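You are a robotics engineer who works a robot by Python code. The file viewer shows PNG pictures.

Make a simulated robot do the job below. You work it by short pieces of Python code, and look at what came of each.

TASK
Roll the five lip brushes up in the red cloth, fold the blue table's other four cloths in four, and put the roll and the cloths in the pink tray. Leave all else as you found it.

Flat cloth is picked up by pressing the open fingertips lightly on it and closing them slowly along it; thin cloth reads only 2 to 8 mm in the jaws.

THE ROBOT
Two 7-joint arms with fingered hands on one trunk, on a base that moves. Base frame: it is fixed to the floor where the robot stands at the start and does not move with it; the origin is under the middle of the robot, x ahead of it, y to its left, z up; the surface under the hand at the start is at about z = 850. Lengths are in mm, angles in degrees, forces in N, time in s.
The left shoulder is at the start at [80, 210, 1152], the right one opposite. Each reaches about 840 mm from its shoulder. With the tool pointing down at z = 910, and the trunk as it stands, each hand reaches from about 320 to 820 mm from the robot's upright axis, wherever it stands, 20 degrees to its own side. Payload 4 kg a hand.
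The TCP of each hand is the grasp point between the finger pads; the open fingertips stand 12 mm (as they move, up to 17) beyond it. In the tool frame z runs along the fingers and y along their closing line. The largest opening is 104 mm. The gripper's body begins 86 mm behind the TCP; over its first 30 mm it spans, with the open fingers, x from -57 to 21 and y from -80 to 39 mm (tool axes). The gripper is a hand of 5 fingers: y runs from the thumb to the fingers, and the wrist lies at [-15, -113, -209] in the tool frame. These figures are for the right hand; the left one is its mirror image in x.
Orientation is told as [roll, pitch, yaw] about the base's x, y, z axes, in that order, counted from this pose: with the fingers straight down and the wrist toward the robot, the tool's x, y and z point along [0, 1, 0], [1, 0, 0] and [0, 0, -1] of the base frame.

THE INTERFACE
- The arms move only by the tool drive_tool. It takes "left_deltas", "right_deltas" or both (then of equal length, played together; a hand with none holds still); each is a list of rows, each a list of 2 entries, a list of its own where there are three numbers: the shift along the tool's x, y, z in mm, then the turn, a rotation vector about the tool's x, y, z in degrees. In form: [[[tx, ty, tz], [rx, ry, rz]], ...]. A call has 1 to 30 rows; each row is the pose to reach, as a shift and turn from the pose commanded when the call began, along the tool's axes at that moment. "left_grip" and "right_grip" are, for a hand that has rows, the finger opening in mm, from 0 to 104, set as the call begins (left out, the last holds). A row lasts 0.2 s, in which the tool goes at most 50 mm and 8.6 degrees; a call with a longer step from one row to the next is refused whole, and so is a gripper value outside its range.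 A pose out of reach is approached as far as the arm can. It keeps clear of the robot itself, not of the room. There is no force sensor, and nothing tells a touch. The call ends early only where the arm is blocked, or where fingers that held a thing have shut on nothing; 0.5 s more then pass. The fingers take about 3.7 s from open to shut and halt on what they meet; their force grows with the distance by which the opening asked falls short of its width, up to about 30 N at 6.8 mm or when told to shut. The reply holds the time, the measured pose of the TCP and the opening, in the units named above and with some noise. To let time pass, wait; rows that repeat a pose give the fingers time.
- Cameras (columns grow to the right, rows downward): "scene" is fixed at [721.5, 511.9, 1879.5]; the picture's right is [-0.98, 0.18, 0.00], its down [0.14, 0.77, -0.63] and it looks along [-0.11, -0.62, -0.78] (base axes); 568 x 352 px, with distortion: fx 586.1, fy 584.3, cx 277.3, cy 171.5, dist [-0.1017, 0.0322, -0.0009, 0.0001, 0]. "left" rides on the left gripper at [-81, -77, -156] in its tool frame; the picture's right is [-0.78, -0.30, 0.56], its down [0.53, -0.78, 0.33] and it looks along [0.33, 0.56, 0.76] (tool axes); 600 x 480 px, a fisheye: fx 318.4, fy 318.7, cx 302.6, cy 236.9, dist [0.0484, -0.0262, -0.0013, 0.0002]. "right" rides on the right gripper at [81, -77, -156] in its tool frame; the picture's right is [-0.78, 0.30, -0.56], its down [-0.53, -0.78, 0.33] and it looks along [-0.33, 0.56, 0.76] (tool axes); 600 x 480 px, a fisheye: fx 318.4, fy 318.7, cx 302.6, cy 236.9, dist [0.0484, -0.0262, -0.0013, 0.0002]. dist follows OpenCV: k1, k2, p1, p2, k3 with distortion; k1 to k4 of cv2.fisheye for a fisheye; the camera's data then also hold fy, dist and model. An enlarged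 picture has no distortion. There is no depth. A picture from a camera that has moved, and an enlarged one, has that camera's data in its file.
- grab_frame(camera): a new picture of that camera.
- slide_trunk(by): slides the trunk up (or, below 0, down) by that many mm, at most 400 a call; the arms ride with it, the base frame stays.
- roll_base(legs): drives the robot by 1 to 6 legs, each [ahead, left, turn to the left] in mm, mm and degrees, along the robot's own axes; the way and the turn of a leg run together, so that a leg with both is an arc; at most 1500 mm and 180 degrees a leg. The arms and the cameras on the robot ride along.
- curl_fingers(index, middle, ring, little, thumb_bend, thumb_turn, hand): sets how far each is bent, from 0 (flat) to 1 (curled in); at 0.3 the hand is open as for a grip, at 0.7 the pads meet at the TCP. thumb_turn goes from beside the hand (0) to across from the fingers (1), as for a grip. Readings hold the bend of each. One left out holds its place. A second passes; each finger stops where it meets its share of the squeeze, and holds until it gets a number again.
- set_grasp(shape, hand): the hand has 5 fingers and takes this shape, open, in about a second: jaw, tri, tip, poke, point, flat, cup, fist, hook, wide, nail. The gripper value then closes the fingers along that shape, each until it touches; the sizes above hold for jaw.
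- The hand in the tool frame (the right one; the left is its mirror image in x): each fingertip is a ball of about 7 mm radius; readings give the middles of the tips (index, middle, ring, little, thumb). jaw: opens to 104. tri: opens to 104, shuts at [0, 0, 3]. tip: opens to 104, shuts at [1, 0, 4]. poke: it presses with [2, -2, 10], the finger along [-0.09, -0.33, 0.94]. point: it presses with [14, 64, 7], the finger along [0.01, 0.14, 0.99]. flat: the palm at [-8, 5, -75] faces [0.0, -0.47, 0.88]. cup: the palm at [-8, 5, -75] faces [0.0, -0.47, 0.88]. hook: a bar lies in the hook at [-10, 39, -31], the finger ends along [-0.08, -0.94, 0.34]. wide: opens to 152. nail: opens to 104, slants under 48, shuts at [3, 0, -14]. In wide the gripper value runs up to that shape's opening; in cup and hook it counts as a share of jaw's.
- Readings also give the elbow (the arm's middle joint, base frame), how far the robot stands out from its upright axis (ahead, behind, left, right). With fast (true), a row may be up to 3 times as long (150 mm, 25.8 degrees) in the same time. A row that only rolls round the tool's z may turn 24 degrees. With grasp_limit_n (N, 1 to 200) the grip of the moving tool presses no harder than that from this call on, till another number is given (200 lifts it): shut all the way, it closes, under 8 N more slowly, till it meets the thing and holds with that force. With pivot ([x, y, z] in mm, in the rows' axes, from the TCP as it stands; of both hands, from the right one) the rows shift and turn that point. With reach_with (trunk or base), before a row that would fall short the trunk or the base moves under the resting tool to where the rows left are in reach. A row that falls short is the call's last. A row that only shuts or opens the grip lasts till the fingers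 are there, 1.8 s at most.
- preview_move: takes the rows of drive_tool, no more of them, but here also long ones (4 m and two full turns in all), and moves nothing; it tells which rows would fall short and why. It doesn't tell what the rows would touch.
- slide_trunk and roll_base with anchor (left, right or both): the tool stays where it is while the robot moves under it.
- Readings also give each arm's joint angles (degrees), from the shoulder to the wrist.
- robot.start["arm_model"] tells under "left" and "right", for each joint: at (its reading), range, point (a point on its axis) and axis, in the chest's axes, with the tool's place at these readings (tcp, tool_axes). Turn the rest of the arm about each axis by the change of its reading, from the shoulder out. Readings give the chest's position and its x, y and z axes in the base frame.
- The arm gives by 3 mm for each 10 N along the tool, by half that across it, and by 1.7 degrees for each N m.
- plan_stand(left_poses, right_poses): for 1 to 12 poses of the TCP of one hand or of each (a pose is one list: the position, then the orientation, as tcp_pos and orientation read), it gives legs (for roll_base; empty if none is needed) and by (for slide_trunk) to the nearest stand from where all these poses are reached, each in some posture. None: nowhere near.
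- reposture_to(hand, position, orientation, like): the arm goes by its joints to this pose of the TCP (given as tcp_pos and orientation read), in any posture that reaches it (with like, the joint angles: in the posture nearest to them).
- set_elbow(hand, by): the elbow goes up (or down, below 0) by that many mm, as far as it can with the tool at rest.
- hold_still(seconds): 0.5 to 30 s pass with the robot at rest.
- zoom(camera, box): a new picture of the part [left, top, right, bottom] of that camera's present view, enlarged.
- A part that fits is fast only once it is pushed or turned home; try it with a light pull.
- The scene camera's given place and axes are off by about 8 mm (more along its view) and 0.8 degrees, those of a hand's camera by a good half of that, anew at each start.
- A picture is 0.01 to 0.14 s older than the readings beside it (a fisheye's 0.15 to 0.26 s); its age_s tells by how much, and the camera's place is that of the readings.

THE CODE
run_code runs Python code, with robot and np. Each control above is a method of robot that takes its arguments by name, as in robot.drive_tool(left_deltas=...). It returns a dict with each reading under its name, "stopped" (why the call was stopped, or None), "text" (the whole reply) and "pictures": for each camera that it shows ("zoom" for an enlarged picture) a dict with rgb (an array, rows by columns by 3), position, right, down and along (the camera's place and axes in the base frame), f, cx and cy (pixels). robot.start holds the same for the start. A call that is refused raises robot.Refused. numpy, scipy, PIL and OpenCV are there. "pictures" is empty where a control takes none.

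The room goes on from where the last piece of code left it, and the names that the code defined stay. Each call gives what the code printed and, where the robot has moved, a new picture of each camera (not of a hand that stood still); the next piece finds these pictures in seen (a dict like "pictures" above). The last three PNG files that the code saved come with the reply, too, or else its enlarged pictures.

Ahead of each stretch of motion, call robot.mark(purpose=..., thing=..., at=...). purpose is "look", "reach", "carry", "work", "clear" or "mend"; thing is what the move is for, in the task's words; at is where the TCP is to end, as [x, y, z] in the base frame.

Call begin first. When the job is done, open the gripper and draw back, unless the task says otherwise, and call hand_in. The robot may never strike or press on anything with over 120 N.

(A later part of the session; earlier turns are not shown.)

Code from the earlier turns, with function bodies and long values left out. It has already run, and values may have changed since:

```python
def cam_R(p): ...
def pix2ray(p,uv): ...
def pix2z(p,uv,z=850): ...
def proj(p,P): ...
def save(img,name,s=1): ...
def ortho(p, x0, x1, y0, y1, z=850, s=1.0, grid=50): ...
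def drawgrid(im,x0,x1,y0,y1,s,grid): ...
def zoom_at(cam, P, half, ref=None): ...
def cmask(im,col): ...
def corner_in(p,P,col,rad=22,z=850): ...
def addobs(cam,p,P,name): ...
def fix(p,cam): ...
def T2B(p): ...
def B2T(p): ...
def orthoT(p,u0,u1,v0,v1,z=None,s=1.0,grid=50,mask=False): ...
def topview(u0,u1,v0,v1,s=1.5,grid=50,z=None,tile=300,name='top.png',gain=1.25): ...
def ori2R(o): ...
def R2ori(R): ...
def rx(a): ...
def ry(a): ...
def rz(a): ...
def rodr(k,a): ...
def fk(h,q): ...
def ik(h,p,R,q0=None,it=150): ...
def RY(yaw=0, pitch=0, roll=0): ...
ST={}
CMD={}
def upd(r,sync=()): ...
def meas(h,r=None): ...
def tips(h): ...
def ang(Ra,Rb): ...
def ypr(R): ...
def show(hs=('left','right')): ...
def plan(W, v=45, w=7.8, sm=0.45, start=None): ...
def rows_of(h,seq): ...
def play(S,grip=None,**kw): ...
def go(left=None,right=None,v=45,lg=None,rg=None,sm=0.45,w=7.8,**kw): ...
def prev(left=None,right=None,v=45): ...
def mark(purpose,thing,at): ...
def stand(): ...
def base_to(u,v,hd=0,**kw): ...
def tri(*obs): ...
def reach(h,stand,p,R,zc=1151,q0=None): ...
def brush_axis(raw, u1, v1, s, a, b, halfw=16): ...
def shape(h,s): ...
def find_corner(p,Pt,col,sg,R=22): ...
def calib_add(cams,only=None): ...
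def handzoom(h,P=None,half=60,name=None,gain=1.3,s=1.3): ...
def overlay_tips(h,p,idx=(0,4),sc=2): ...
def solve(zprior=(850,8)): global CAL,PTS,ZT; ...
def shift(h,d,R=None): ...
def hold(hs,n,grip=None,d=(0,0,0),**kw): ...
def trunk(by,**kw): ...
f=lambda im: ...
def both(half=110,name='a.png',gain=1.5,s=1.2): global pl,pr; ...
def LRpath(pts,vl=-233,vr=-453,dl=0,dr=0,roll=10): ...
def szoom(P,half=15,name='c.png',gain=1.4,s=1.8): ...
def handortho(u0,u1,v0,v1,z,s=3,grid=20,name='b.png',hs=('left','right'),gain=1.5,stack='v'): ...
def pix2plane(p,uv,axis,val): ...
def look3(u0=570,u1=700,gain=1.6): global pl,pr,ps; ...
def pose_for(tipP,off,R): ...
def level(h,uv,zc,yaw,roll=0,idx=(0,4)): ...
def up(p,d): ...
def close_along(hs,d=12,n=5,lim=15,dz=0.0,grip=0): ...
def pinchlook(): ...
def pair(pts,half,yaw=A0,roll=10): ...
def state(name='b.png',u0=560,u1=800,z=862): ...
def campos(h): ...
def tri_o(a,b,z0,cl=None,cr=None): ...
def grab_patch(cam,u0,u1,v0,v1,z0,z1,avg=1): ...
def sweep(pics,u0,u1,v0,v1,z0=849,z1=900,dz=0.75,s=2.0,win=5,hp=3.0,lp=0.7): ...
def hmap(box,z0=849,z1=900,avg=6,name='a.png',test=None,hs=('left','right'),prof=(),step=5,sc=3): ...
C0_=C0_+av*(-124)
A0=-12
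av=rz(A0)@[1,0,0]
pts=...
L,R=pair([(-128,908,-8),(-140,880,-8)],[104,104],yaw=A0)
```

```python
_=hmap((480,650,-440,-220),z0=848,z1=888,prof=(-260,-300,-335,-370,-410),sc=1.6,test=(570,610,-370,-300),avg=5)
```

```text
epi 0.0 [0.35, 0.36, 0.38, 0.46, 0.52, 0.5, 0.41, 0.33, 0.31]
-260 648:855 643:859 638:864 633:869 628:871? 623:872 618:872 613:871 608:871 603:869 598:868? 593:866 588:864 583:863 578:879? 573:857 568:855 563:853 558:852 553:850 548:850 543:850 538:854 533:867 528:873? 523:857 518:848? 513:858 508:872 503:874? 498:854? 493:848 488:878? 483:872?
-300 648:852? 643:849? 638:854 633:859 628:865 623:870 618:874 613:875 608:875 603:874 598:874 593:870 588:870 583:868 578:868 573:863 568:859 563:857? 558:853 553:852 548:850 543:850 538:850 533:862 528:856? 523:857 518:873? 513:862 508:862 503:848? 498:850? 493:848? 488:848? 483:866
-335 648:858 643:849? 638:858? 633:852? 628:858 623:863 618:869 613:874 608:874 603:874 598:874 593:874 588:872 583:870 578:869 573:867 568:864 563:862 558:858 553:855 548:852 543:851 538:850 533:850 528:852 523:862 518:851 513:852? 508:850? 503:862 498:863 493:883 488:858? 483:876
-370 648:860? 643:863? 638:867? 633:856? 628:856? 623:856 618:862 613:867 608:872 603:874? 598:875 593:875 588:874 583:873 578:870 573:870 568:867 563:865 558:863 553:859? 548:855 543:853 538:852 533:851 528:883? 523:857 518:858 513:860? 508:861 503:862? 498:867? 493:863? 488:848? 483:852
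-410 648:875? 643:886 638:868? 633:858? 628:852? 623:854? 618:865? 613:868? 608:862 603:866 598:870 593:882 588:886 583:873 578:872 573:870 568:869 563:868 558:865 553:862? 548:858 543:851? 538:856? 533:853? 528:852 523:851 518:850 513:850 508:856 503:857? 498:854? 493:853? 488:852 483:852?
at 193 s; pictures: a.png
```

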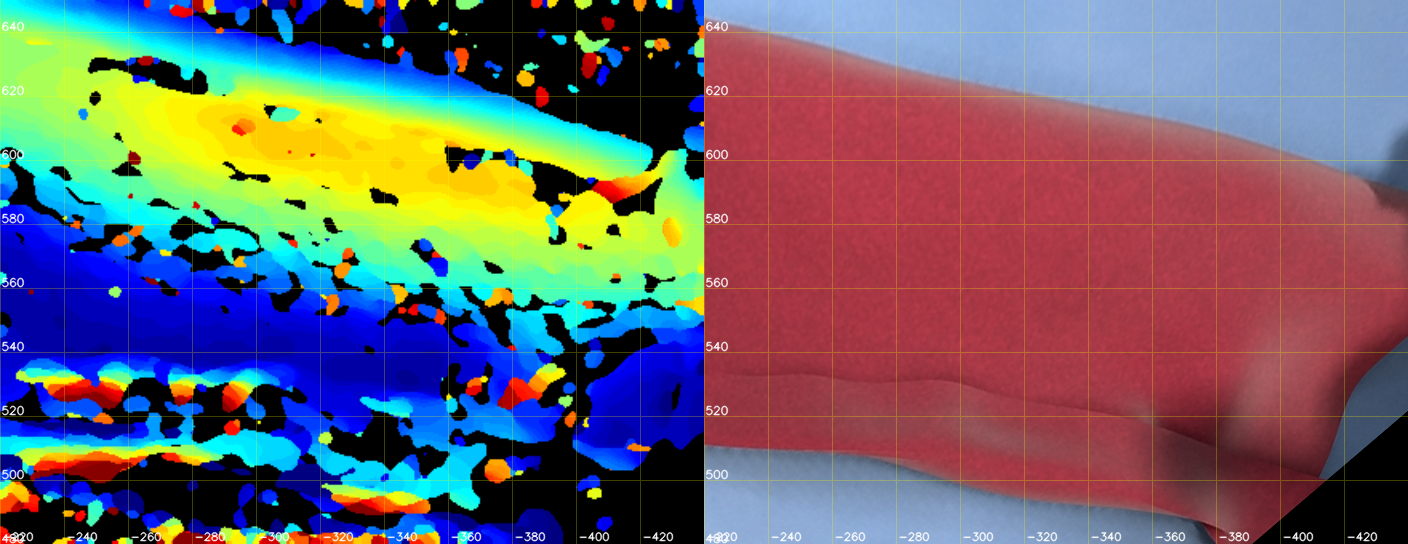

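```python
RJ=RY(-12.5,-0.5,4)
g=(np.array([598.5,-324,862.6]),RJ); mark('reach','the roll',g[0])
prev(right=[up(g,45),g,((760,-370,1000),RY(0,20,2)),((790,-370,880),RY(0,25,2))])
go(right=[((570,-365,930),RY(-12,0,5)),up(g,38),up(g,10),g],v=[18,16,12,4],rg=68); show(['right']); print(tips('right').round(1))
hold(['right'],8,20,grasp_limit_n=8); show(['right']); print(tips('right').round(1))
look3(520,650)
```

```text
every row is in reach
right fingertips at the last pose, as now bent (base frame): [[663.0, -628.0, 854.0], [661.0, -645.0, 851.0], [657.0, -662.0, 854.0], [655.0, -678.0, 872.0], [565.0, -599.0, 904.0]]
right uvz [ 598.8 -322.1  862.9] ypr [-12.5  -0.5   4.2] err [0.3 1.9 0.3] w 69.7 q [  14   65 -112  102   24  -87  116] elb [ 528. -617. 1133.]
t 197.4 stopped None
[[ 639.9 -324.6  860. ]
 [ 637.5 -341.9  859. ]
 [ 634.2 -358.6  861.4]
 [ 631.7 -374.   873.1]
 [ 557.4 -313.4  860.1]]
right uvz [ 599.2 -322.9  863.4] ypr [-12.5  -0.5   4.2] err [0.7 1.1 0.8] w 17.1 q [  14   65 -112  102   24  -87  116] elb [ 527. -618. 1133.]
t 200.4 stopped None
[[ 613.3 -319.5  861. ]
 [ 609.1 -336.2  860.3]
 [ 602.5 -351.4  860.7]
 [ 599.4 -367.7  872.5]
 [ 578.5 -317.   860.1]]
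at 200 s; pictures: scene, right, a.png, b.png, c.png
```

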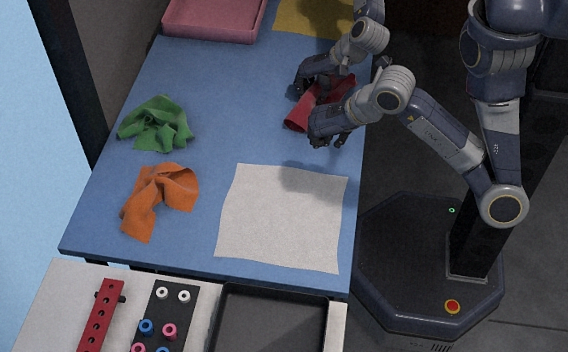

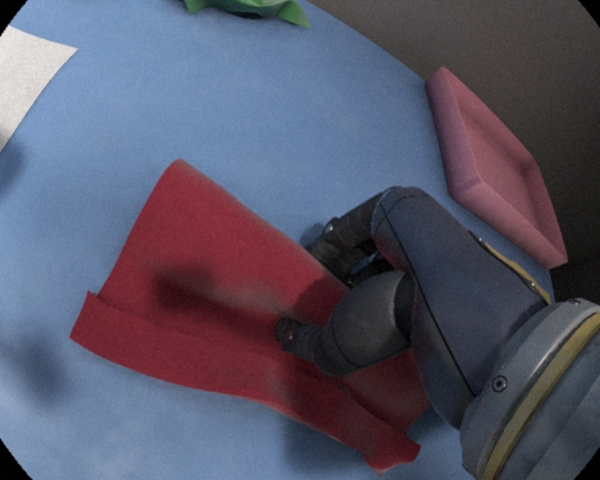

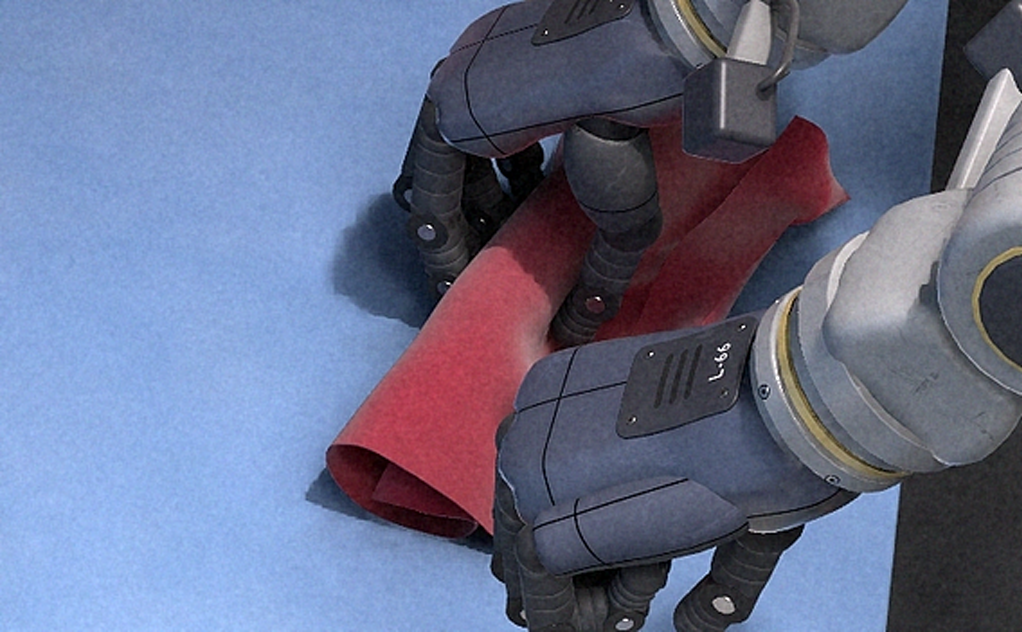

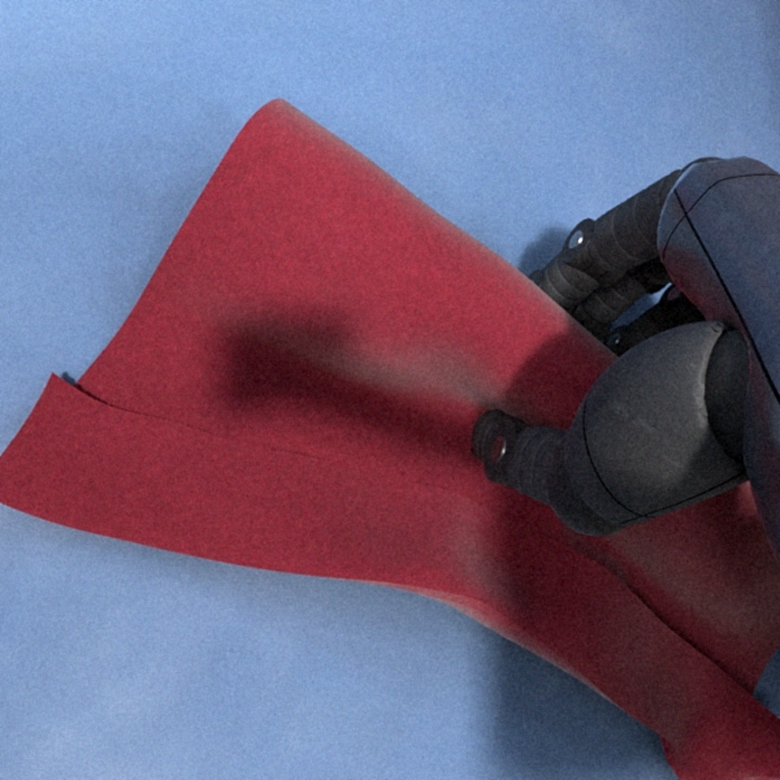

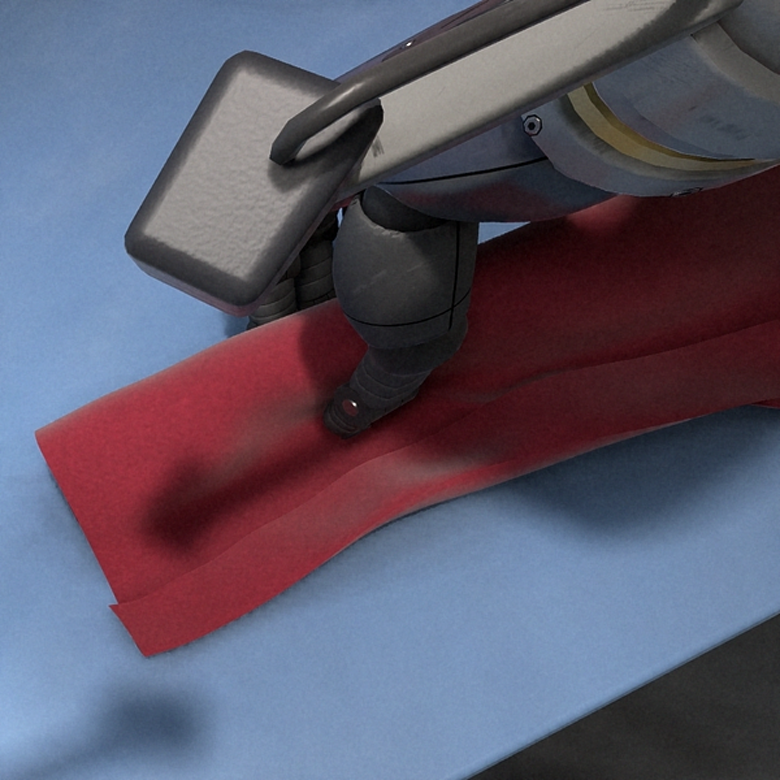

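```python
hold(['right'],1,6,grasp_limit_n=8); show(['right']); print(tips('right').round(1))
mark('work','the roll',CMD['right'][0]+[0,0,40])
go(right=[shift('right',(0,0,40))],v=8); show(['right']); print(tips('right').round(1))
ps=szoom([(520,-190,850),(660,-190,850),(590,-450,930)],half=6,name='a.png',gain=1.6)
pr=handzoom('right',[(520,-200,880),(660,-200,890),(590,-440,890)],20,'b.png',gain=1.6)
```

```text
right uvz [ 598.6 -322.8  863.9] ypr [-12.5  -0.5   4.2] err [0.1 1.2 1.3] w 15.0 q [  14   65 -112  102   24  -87  116] elb [ 527. -618. 1133.]
t 201.1 stopped None
[[ 612.2 -319.4  860.1]
 [ 606.6 -335.3  860.8]
 [ 600.2 -350.9  861.5]
 [ 597.4 -367.9  873.1]
 [ 581.6 -318.2  860.3]]
right uvz [ 598.9 -323.5  902.1] ypr [-12.5  -0.5   4.2] err [ 0.4  0.5 -0.5] w 9.9 q [  15   69 -107  107   28  -91  114] elb [ 533. -621. 1149.]
t 203.7 stopped None
[[ 610.6 -319.9  898.6]
 [ 605.4 -335.6  897.5]
 [ 598.1 -351.3  899.6]
 [ 595.7 -366.9  911.7]
 [ 580.4 -318.6  899. ]]
at 204 s; pictures: scene, right, a.png, b.png
```

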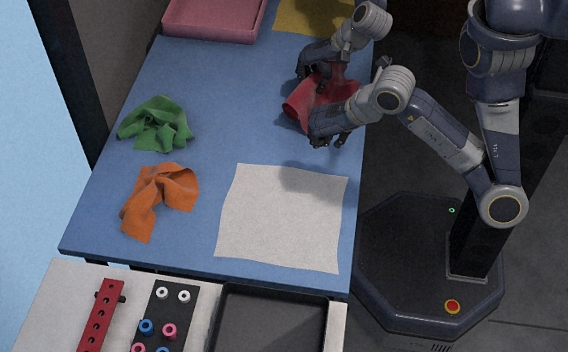

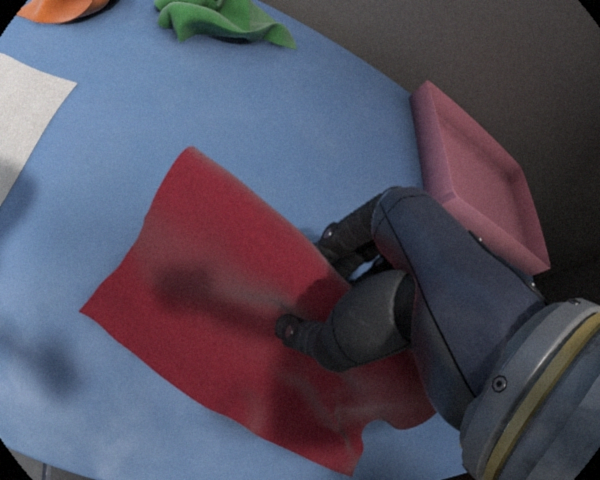

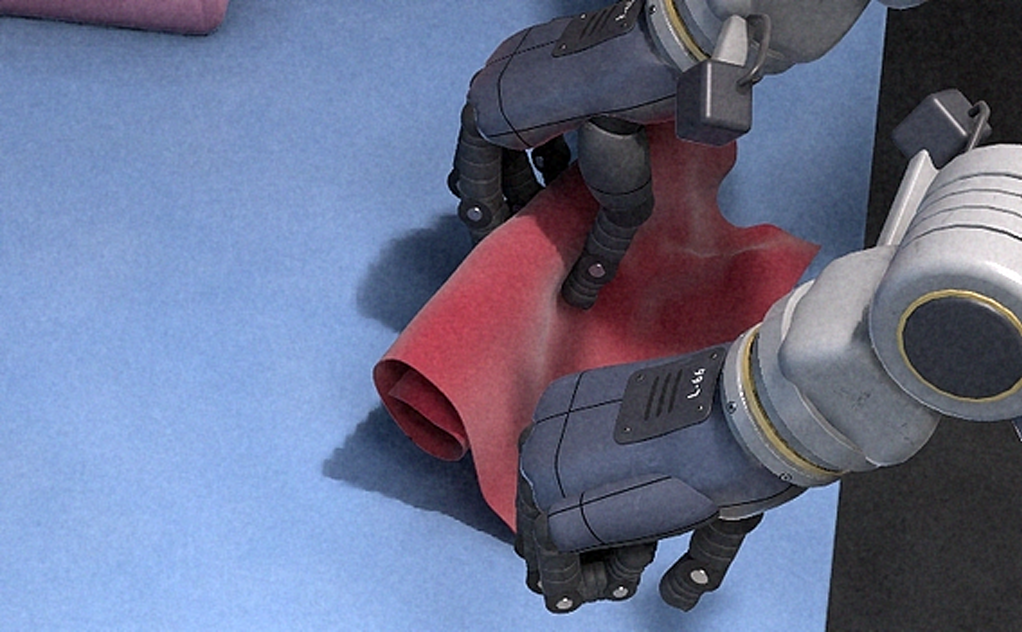

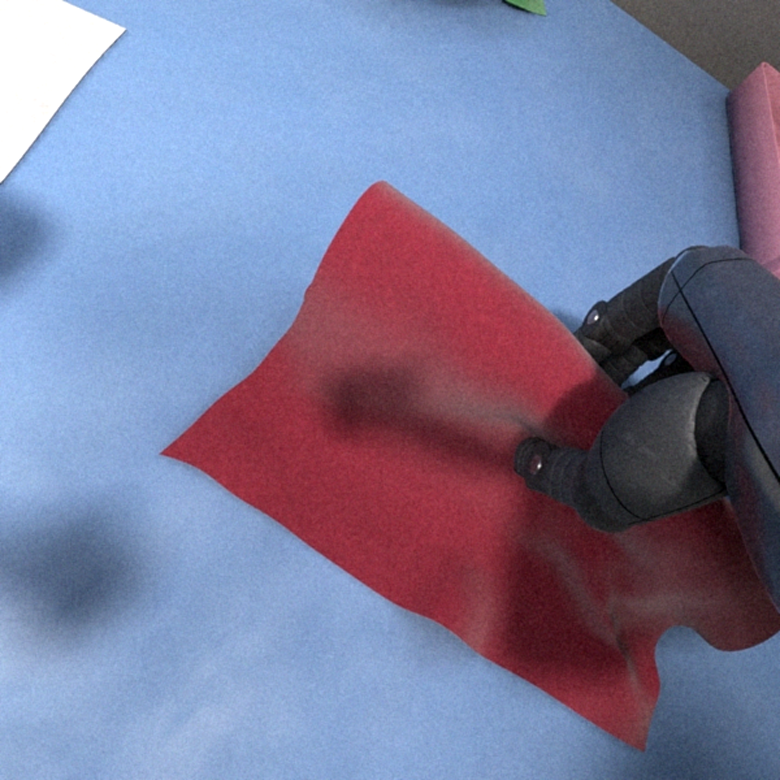

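```python
mark('work','the roll',(835,-365,965))
W=[((640,-330,955),RY(-8,6,4)),((760,-355,975),RY(2,14,4)),((835,-365,965),RY(7,18,4))]; prev(right=W+[((775,-365,872),RY(7,27,4))])
go(right=W,v=[18,26,18]); show(['right']); print(tips('right').round(1))
ps=szoom([(760,-230,850),(890,-230,850),(830,-490,1000)],half=6,name='a.png',gain=1.6)
pr=handzoom('right',[(780,-230,900),(880,-230,980),(830,-480,950)],20,'b.png',gain=1.6)
pl=handzoom('left',[(780,-230,860),(860,-230,990),(830,-500,990),(830,-500,860)],8,'c.png',gain=1.6)
```

```text
every row is in reach
right fingertips at the last pose, as now bent (base frame): [[613.0, -603.0, 863.0], [607.0, -619.0, 864.0], [600.0, -635.0, 867.0], [603.0, -652.0, 877.0], [586.0, -602.0, 878.0]]
right uvz [ 834.8 -364.2  964.9] ypr [ 7.  17.8  4. ] err [-0.2  0.8 -0.1] w 9.5 q [  7  82 -84  43  74 -69  31] elb [ 558. -588. 1207.]
t 207.8 stopped None
[[ 843.1 -357.1  958.2]
 [ 843.2 -373.7  957.7]
 [ 842.4 -390.8  961. ]
 [ 847.6 -406.1  972.4]
 [ 816.2 -364.7  967.6]]
at 208 s; pictures: scene, right, a.png, b.png, c.png
```

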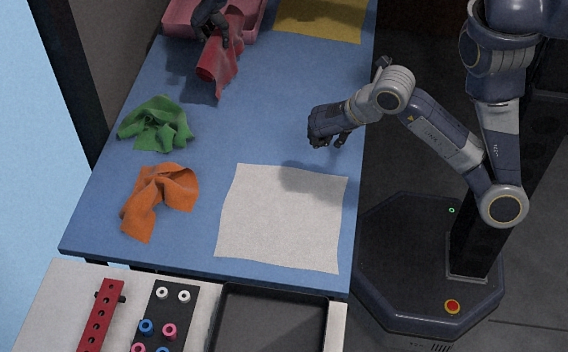

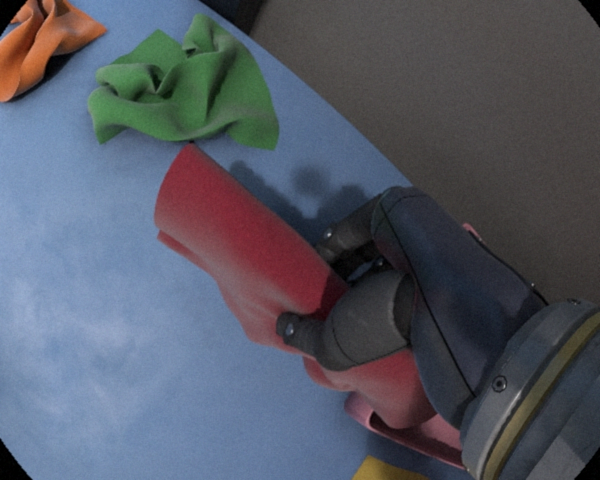

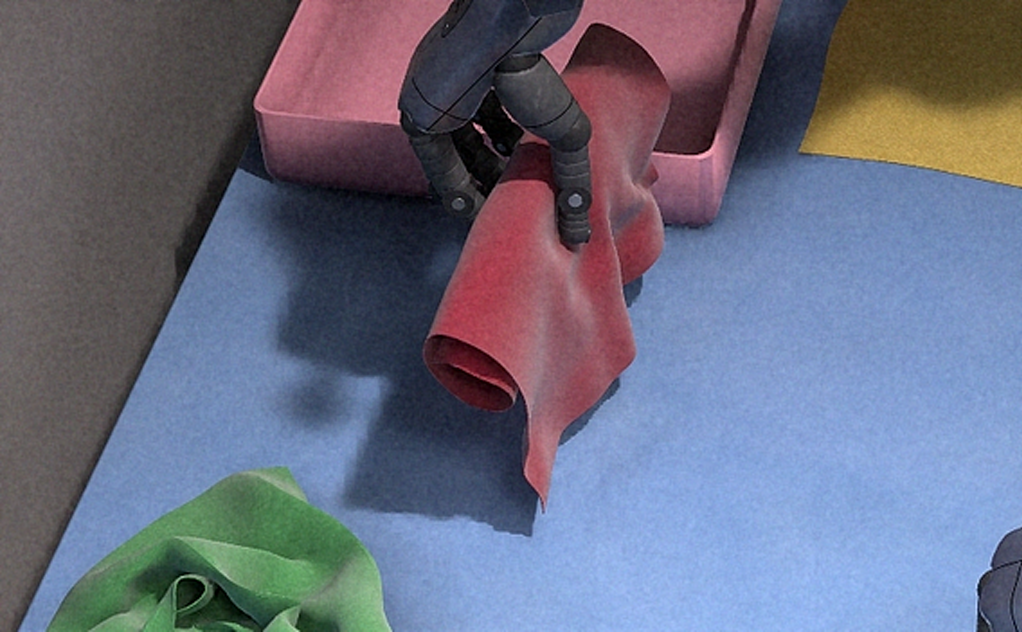

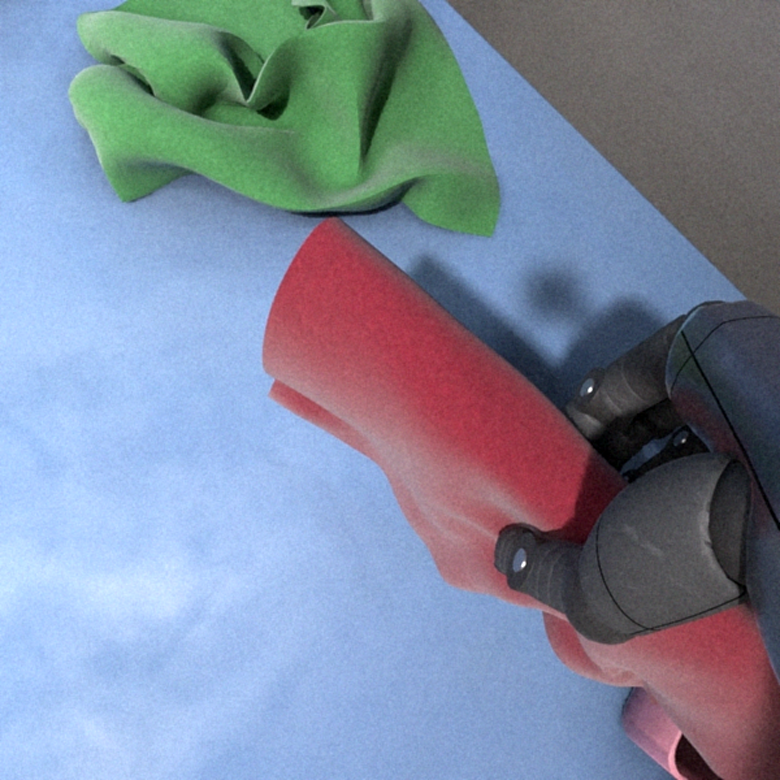

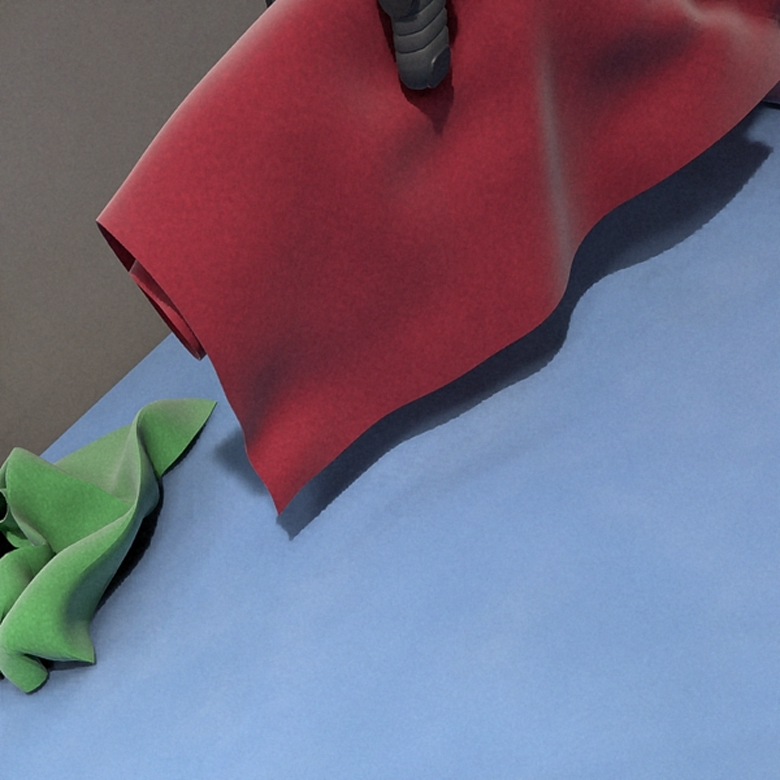

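```python
print('tail corner',tri((ps,np.array((544,512))/1.8),(pl,np.array((279,515))/1.3)))
print('left end',tri((ps,np.array((432,337))/1.8),(pl,np.array((97,221))/1.3)))
print('tail mid',tri((ps,np.array((634,358))/1.8),(pl,np.array((566,290))/1.3)))
handortho(760,900,-510,-220,975,s=3,grid=20,hs=('right',),gain=1.6,name='a.png')
a=handzoom('left',[(780,-230,860),(860,-230,1020),(830,-520,1020),(800,-520,860)],25,'b.png',gain=1.6)
print(B2T(pix2z(ps,np.array([(595,25),(668,95),(432,337),(515,390)])/1.8,985)).round(0))
```

```text
tail corner (array([ 814.9, -263.7,  870.4]), [0.5, 0.5])
left end (array([ 858.2, -257.6,  983.9]), [0.4, 0.4])
tail mid (array([ 796.2, -389.7,  871.6]), [5.1, 5.1])
[[ 835. -506.  985.]
 [ 786. -454.  985.]
 [ 858. -256.  985.]
 [ 811. -227.  985.]]
at 208 s; pictures: a.png, b.png
```

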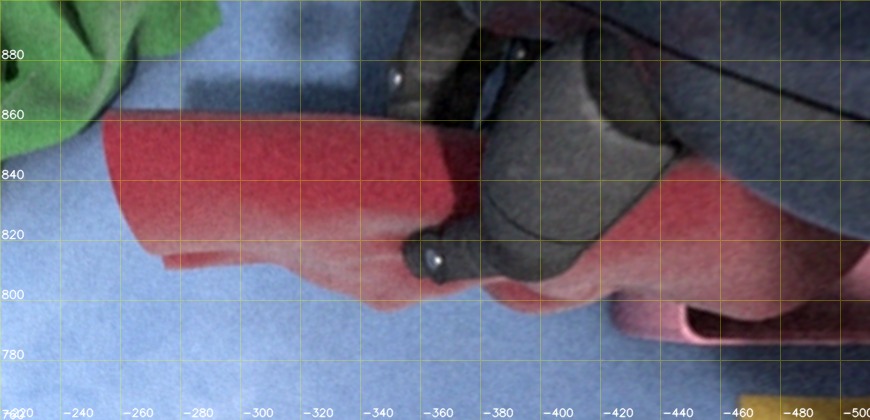

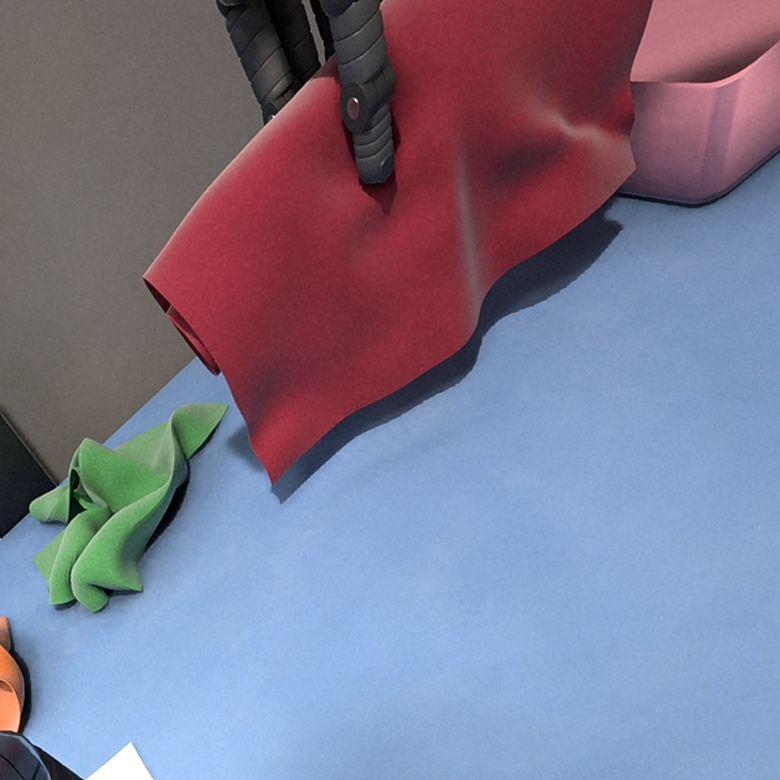

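```python
mark('work','the roll',(745,-352,867))
W=[((850,-356,958),RY(9,17,4)),((835,-353,942),RY(10,16,4)),((790,-352,905),RY(10,13,4)),((752,-352,876),RY(10,10,4)),((745,-352,867),RY(10,8,4))]
go(right=W[1:],v=[12,13,12,6]); show(['right']); print(tips('right').round(1))
ps=szoom([(700,-220,850),(860,-220,850),(760,-490,920)],half=6,name='a.png',gain=1.6)
pr=handzoom('right',[(700,-220,860),(850,-220,860),(760,-450,870)],20,'b.png',gain=1.6)
pl=handzoom('left',[(700,-220,850),(850,-220,850),(760,-490,900),(720,-490,850)],8,'c.png',gain=1.6)
```

```text
right uvz [ 744.8 -351.5  868.7] ypr [10.   8.1  3.9] err [-0.2  0.5  1.7] w 9.1 q [ 21  69 -97  75  49 -57  57] elb [ 520. -651. 1147.]
t 211.7 stopped None
[[ 752.7 -343.3  863.2]
 [ 754.1 -361.7  862.8]
 [ 754.4 -377.5  865.6]
 [ 758.4 -392.8  877.4]
 [ 727.9 -353.8  867.8]]
at 212 s; pictures: scene, right, a.png, b.png, c.png
```

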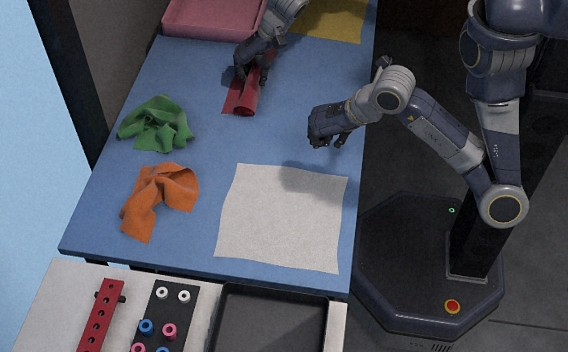

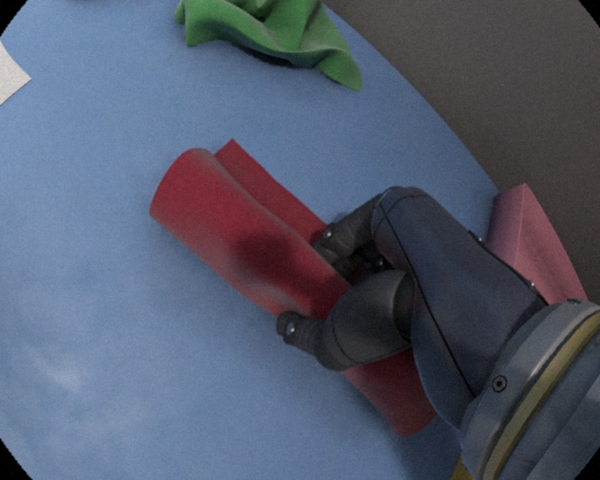

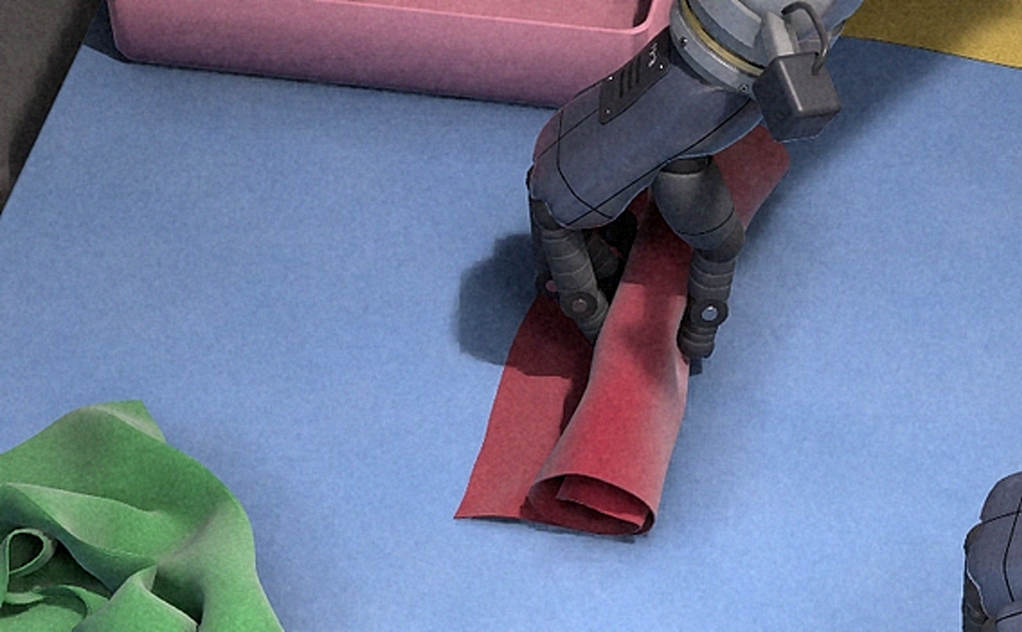

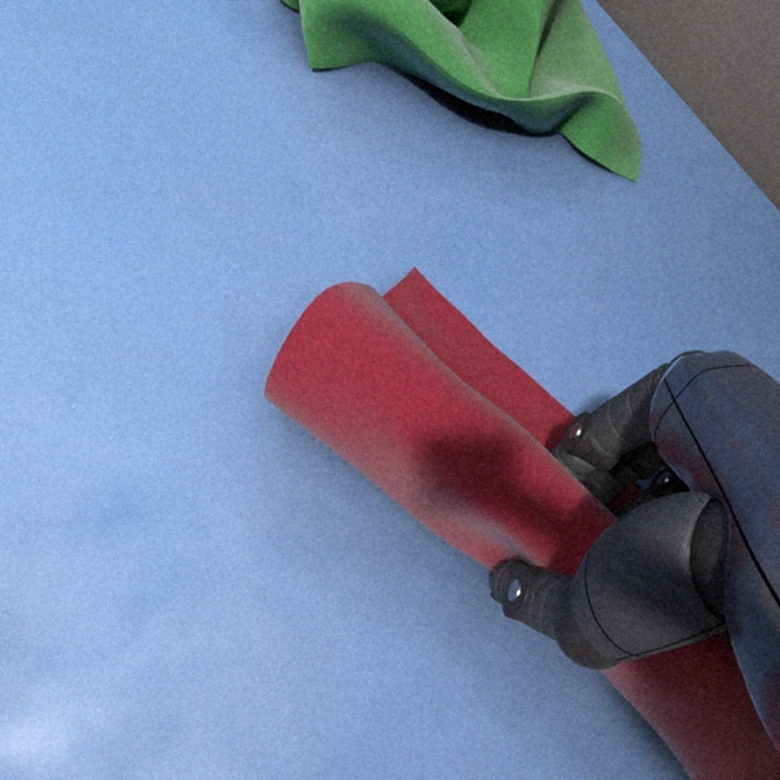

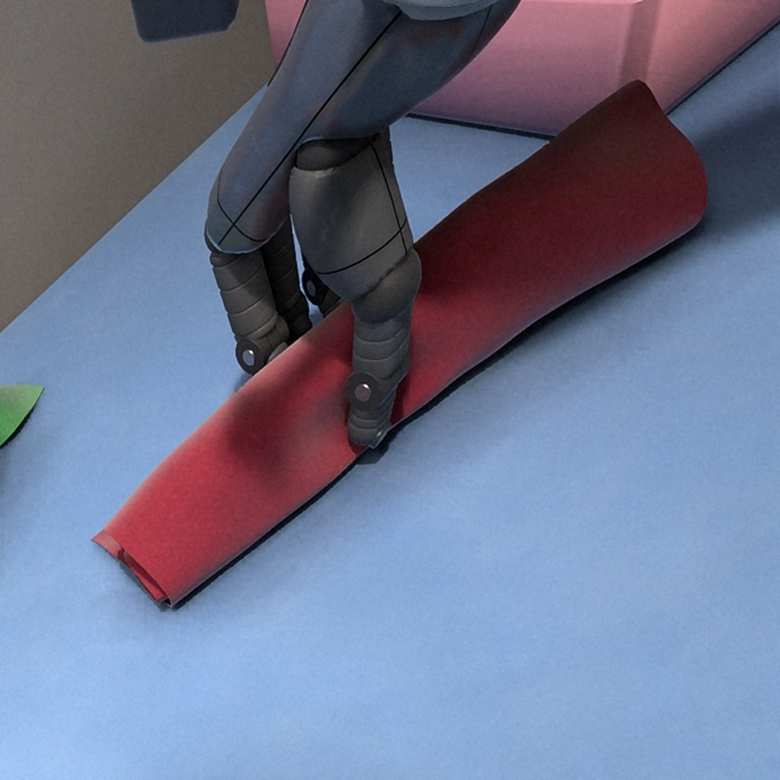

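```python
import time
show(['left','right'])
```

```text
left uvz [ 539.9 -110.7  950.1] ypr [-5.2  0.  -5. ] err [-0.1 -0.7  0.1] w 28.9 q [-65 -26  68 136  26 -85  11] elb [194.   7. 984.]
right uvz [ 744.8 -351.5  868.7] ypr [10.   8.1  3.9] err [-0.2  0.5  1.7] w 9.1 q [ 21  69 -97  75  49 -57  57] elb [ 520. -651. 1147.]
t 211.7 stopped None
at 212 s; pictures: none, as the robot has not moved
```

```python
topview(440,1070,-780,200,s=1.2,name='top.png')
szoom([(700,-230,850),(820,-230,850),(700,-500,850),(820,-500,880)],15,'c.png')
handzoom('right',[(700,-260,850),(820,-260,850),(700,-480,850),(820,-480,880)],10,'b.png')
print(tips('right'))
```

```text
[[ 752.73440488 -343.25448646  863.1924702 ]
 [ 754.08365665 -361.69859876  862.7997349 ]
 [ 754.40222589 -377.48550986  865.61433109]
 [ 758.3912004  -392.76789853  877.40910446]
 [ 727.88053378 -353.80512941  867.83456297]]
at 212 s; pictures: top.png, c.png, b.png
```

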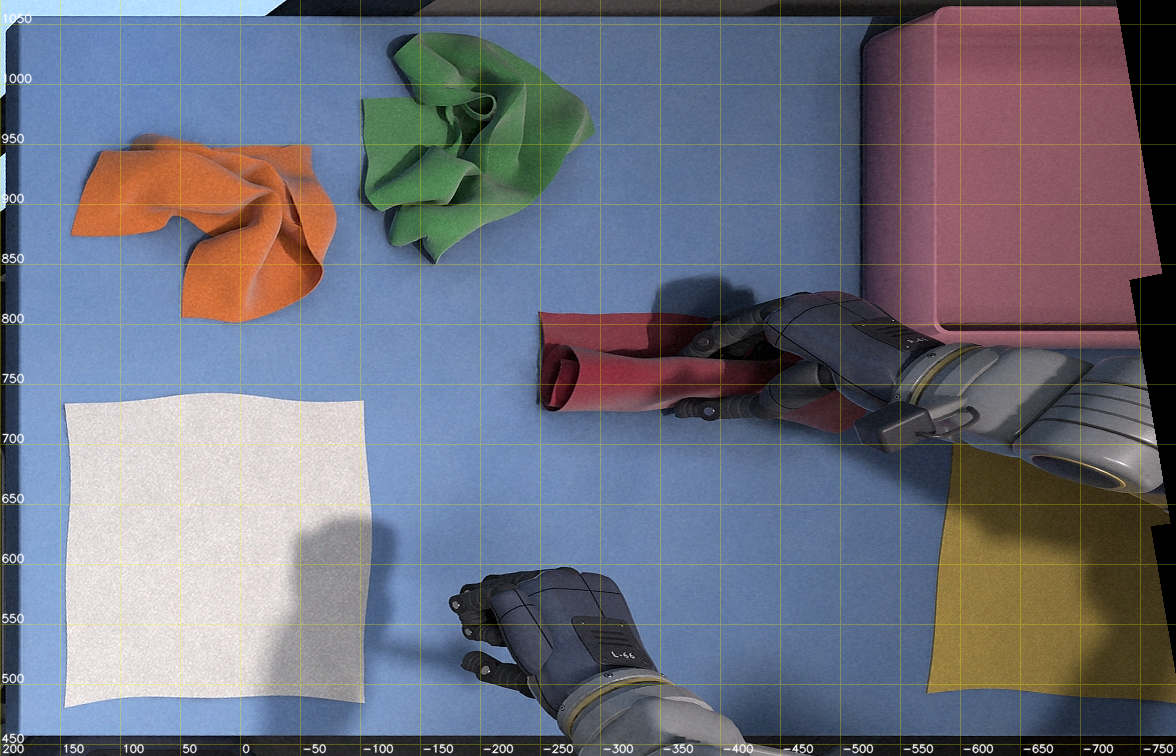

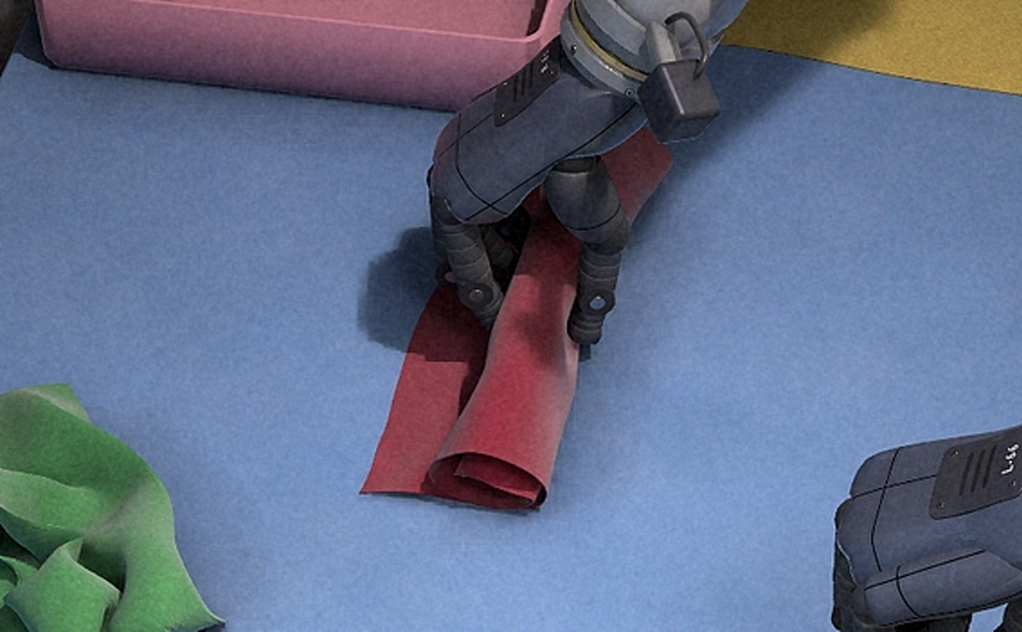

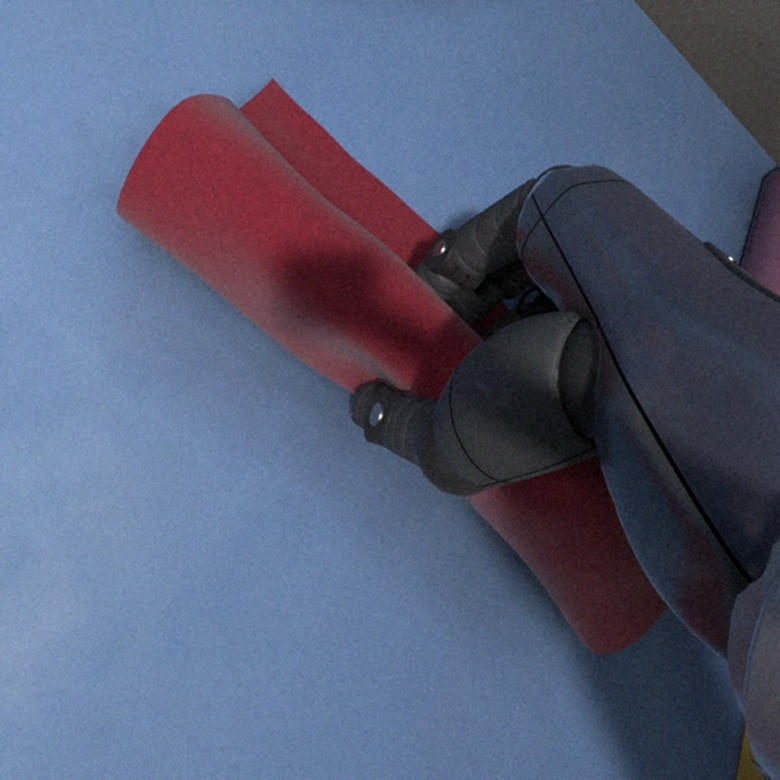

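```python
mark('clear','red cloth roll',(690,-365,945))
p,R=CMD['right']
S={'right':[(p+np.array([0,0,6.0])*min(1,(i+1)/3),RY(10,8-8*min(1,(i+1)/4),4)) for i in range(8)]}
play(S,{'right':58},grasp_limit_n=15)
print(tips('right').round(1))
go(right=[((742,-354,915),RY(8,-4,3)),((700,-362,950),RY(4,-28,0))],v=[22,35])
r=shape('right','flat')
print(np.array(ST['right_fingertips'])); print(tips('right').round(1))
show(['right'])
topview(660,860,-540,-200,s=3,grid=20,name='top.png')
szoom([(700,-230,850),(820,-230,850),(700,-300,850),(820,-300,880)],10,'c.png')
```

```text
[[ 779.5 -339.3  868.7]
 [ 781.6 -356.1  868.7]
 [ 787.  -372.5  871.1]
 [ 788.9 -387.   881.9]
 [ 708.1 -358.1  870.8]]
[[ 10.8  92.2 -19.6]
 [-10.5 103.8 -16.6]
 [-31.9  95.5 -20.2]
 [-53.6  73.  -32.8]
 [ 45.7  53.7 -44.2]]
[[ 771.7 -346.2 1010.2]
 [ 784.8 -366.7 1013. ]
 [ 777.4 -388.6 1012.2]
 [ 753.2 -412.1 1012.6]
 [ 723.8 -314.6 1013.7]]
right uvz [ 700.7 -362.   949.3] ypr [  4.  -28.2   0.1] err [ 0.7  0.  -0.7] w 96.0 q [  32   61 -110  107  -10  -76   93] elb [ 480. -689. 1114.]
t 216.8 stopped None
at 217 s; pictures: scene, right, top.png, c.png
```

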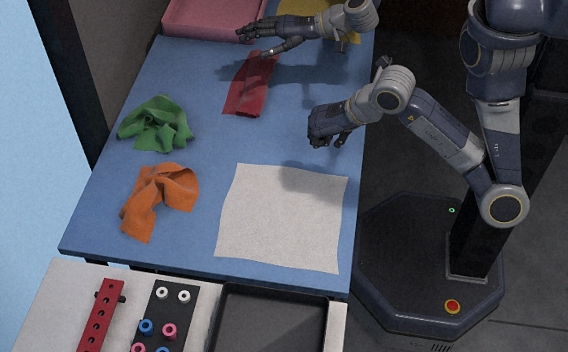

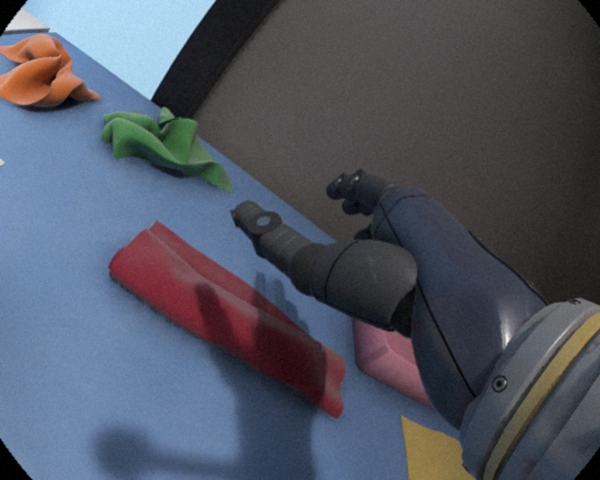

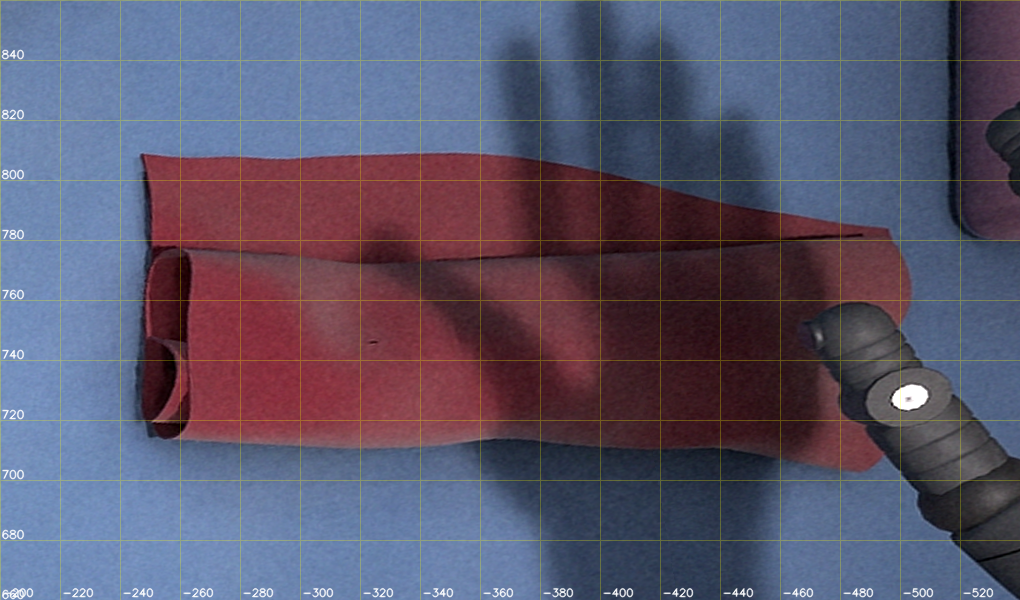

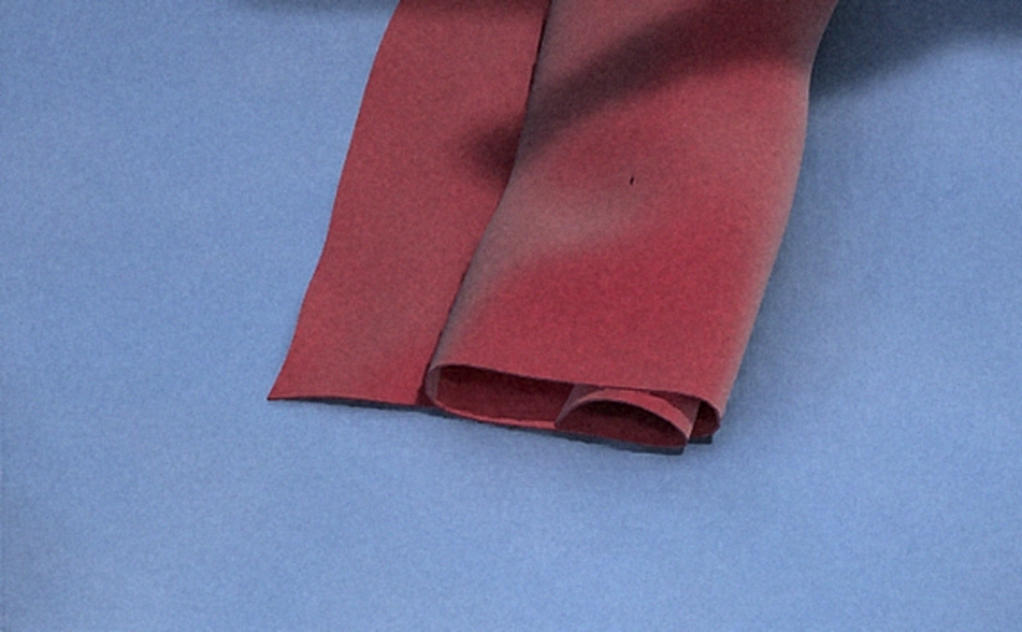

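```python
R=RY(0,-29,2.5)
f=np.array(ST['right_fingertips'])
print((R@f.T).T.round(1))
zc=873.0-(R@f[:3].T)[2].mean()
A=(np.array([655,-358,zc]),R)
print(A[0])
prev(right=[up(A,25),A,up(A,[96,0,0]),up(A,[96,0,50])])
print([ (j['range']) for j in robot.start['arm_model']['right']['joints']] if 'joints' in robot.start['arm_model']['right'] else robot.start['arm_model']['right'].keys())
for P in (A,up(A,[96,0,0])):
    q,e,pts=reach('right',(187,-320,-0.5),P[0],P[1],1252); print(np.round(q),e,pts.round(0))
```

```text
[[ 70.9   9.9  62.2]
 [ 83.  -11.2  64.4]
 [ 74.4 -32.8  62.7]
 [ 49.1 -55.   62. ]
 [ 24.6  43.7  66.4]]
[ 655.         -358.          809.86731531]
every row is in reach
right fingertips at the last pose, as now bent (base frame): [[653.0, -607.0, 922.0], [657.0, -632.0, 925.0], [642.0, -649.0, 922.0], [611.0, -662.0, 922.0], [621.0, -560.0, 927.0]]
dict_keys(['at', 'range', 'point', 'axis', 'slides', 'tcp', 'tool_axes', 'ax', 'pt', 'rg', 'R'])
[  99.   10. -145.   90.  -58.  -44.   79.] 0.21562861600375244 [[ 267. -528. 1323.]
 [ 267. -528. 1253.]
 [ 265. -545. 1164.]
 [ 245. -597.  961.]
 [ 312. -526.  967.]
 [ 455. -382.  937.]
 [ 519. -380.  909.]]
[  94.  -20. -101.   76.  -48.  -16.   33.] 0.1025828633721842 [[ 267. -528. 1323.]
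 [ 267. -528. 1253.]
 [ 270. -498. 1168.]
 [ 255. -431.  969.]
 [ 353. -419.  971.]
 [ 551. -382.  937.]
 [ 614. -380.  909.]]
at 217 s; pictures: scene
```

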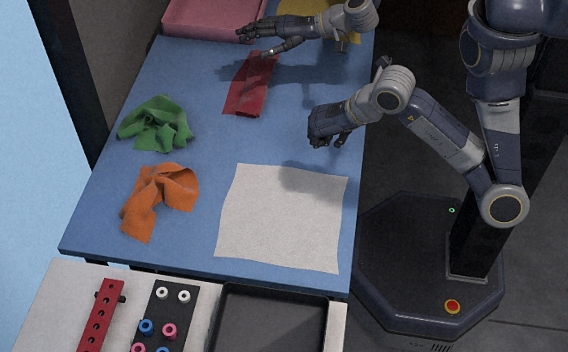

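```python
R=RY(0,-25,1.5)
F=(R@f.T).T; print(F.round(1))
zc=873.0-F[:3,2].mean()
A=(np.array([725-F[0,0],-358,zc]),R)
mark('reach','red cloth roll',A[0])
go(right=[up(A,[0,0,30]),A],v=[40,10])
print(tips('right').round(1)); show(['right'])
mark('work','red cloth roll',up(A,[48,0,0])[0])
go(right=[up(A,[48,0,0])],v=10)
print(tips('right').round(1)); show(['right'])
topview(660,860,-540,-200,s=3,grid=20,name='top.png')
szoom([(700,-230,850),(840,-230,850),(700,-350,850),(840,-350,880)],10,'c.png')
```

```text
[[ 75.2  10.3  57. ]
 [ 87.2 -10.9  58.7]
 [ 78.4 -32.4  57.9]
 [ 52.9 -54.4  59.3]
 [ 29.5  44.5  63.8]]
[[ 725.7 -347.1  879. ]
 [ 737.7 -368.3  880.9]
 [ 727.9 -391.1  877.6]
 [ 703.1 -413.5  878.7]
 [ 680.2 -319.2  882.5]]
right uvz [ 649.8 -357.6  814.9] ypr [  0.1 -25.4   1.5] err [-0.   0.4 -0.3] w 96.0 q [  32   46 -124   93  -26  -75  109] elb [ 448. -663. 1052.]
t 218.7 stopped None
[[ 774.3 -346.8  879.3]
 [ 785.7 -368.4  875.8]
 [ 776.6 -390.9  877.9]
 [ 751.7 -413.3  879.1]
 [ 728.8 -319.   882.8]]
right uvz [ 698.4 -357.6  815.2] ypr [  0.2 -25.4   1.4] err [0.6 0.4 0. ] w 96.0 q [  28   49 -118   86  -22  -68  107] elb [ 461. -657. 1062.]
t 220.7 stopped None
at 221 s; pictures: scene, right, top.png, c.png
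```

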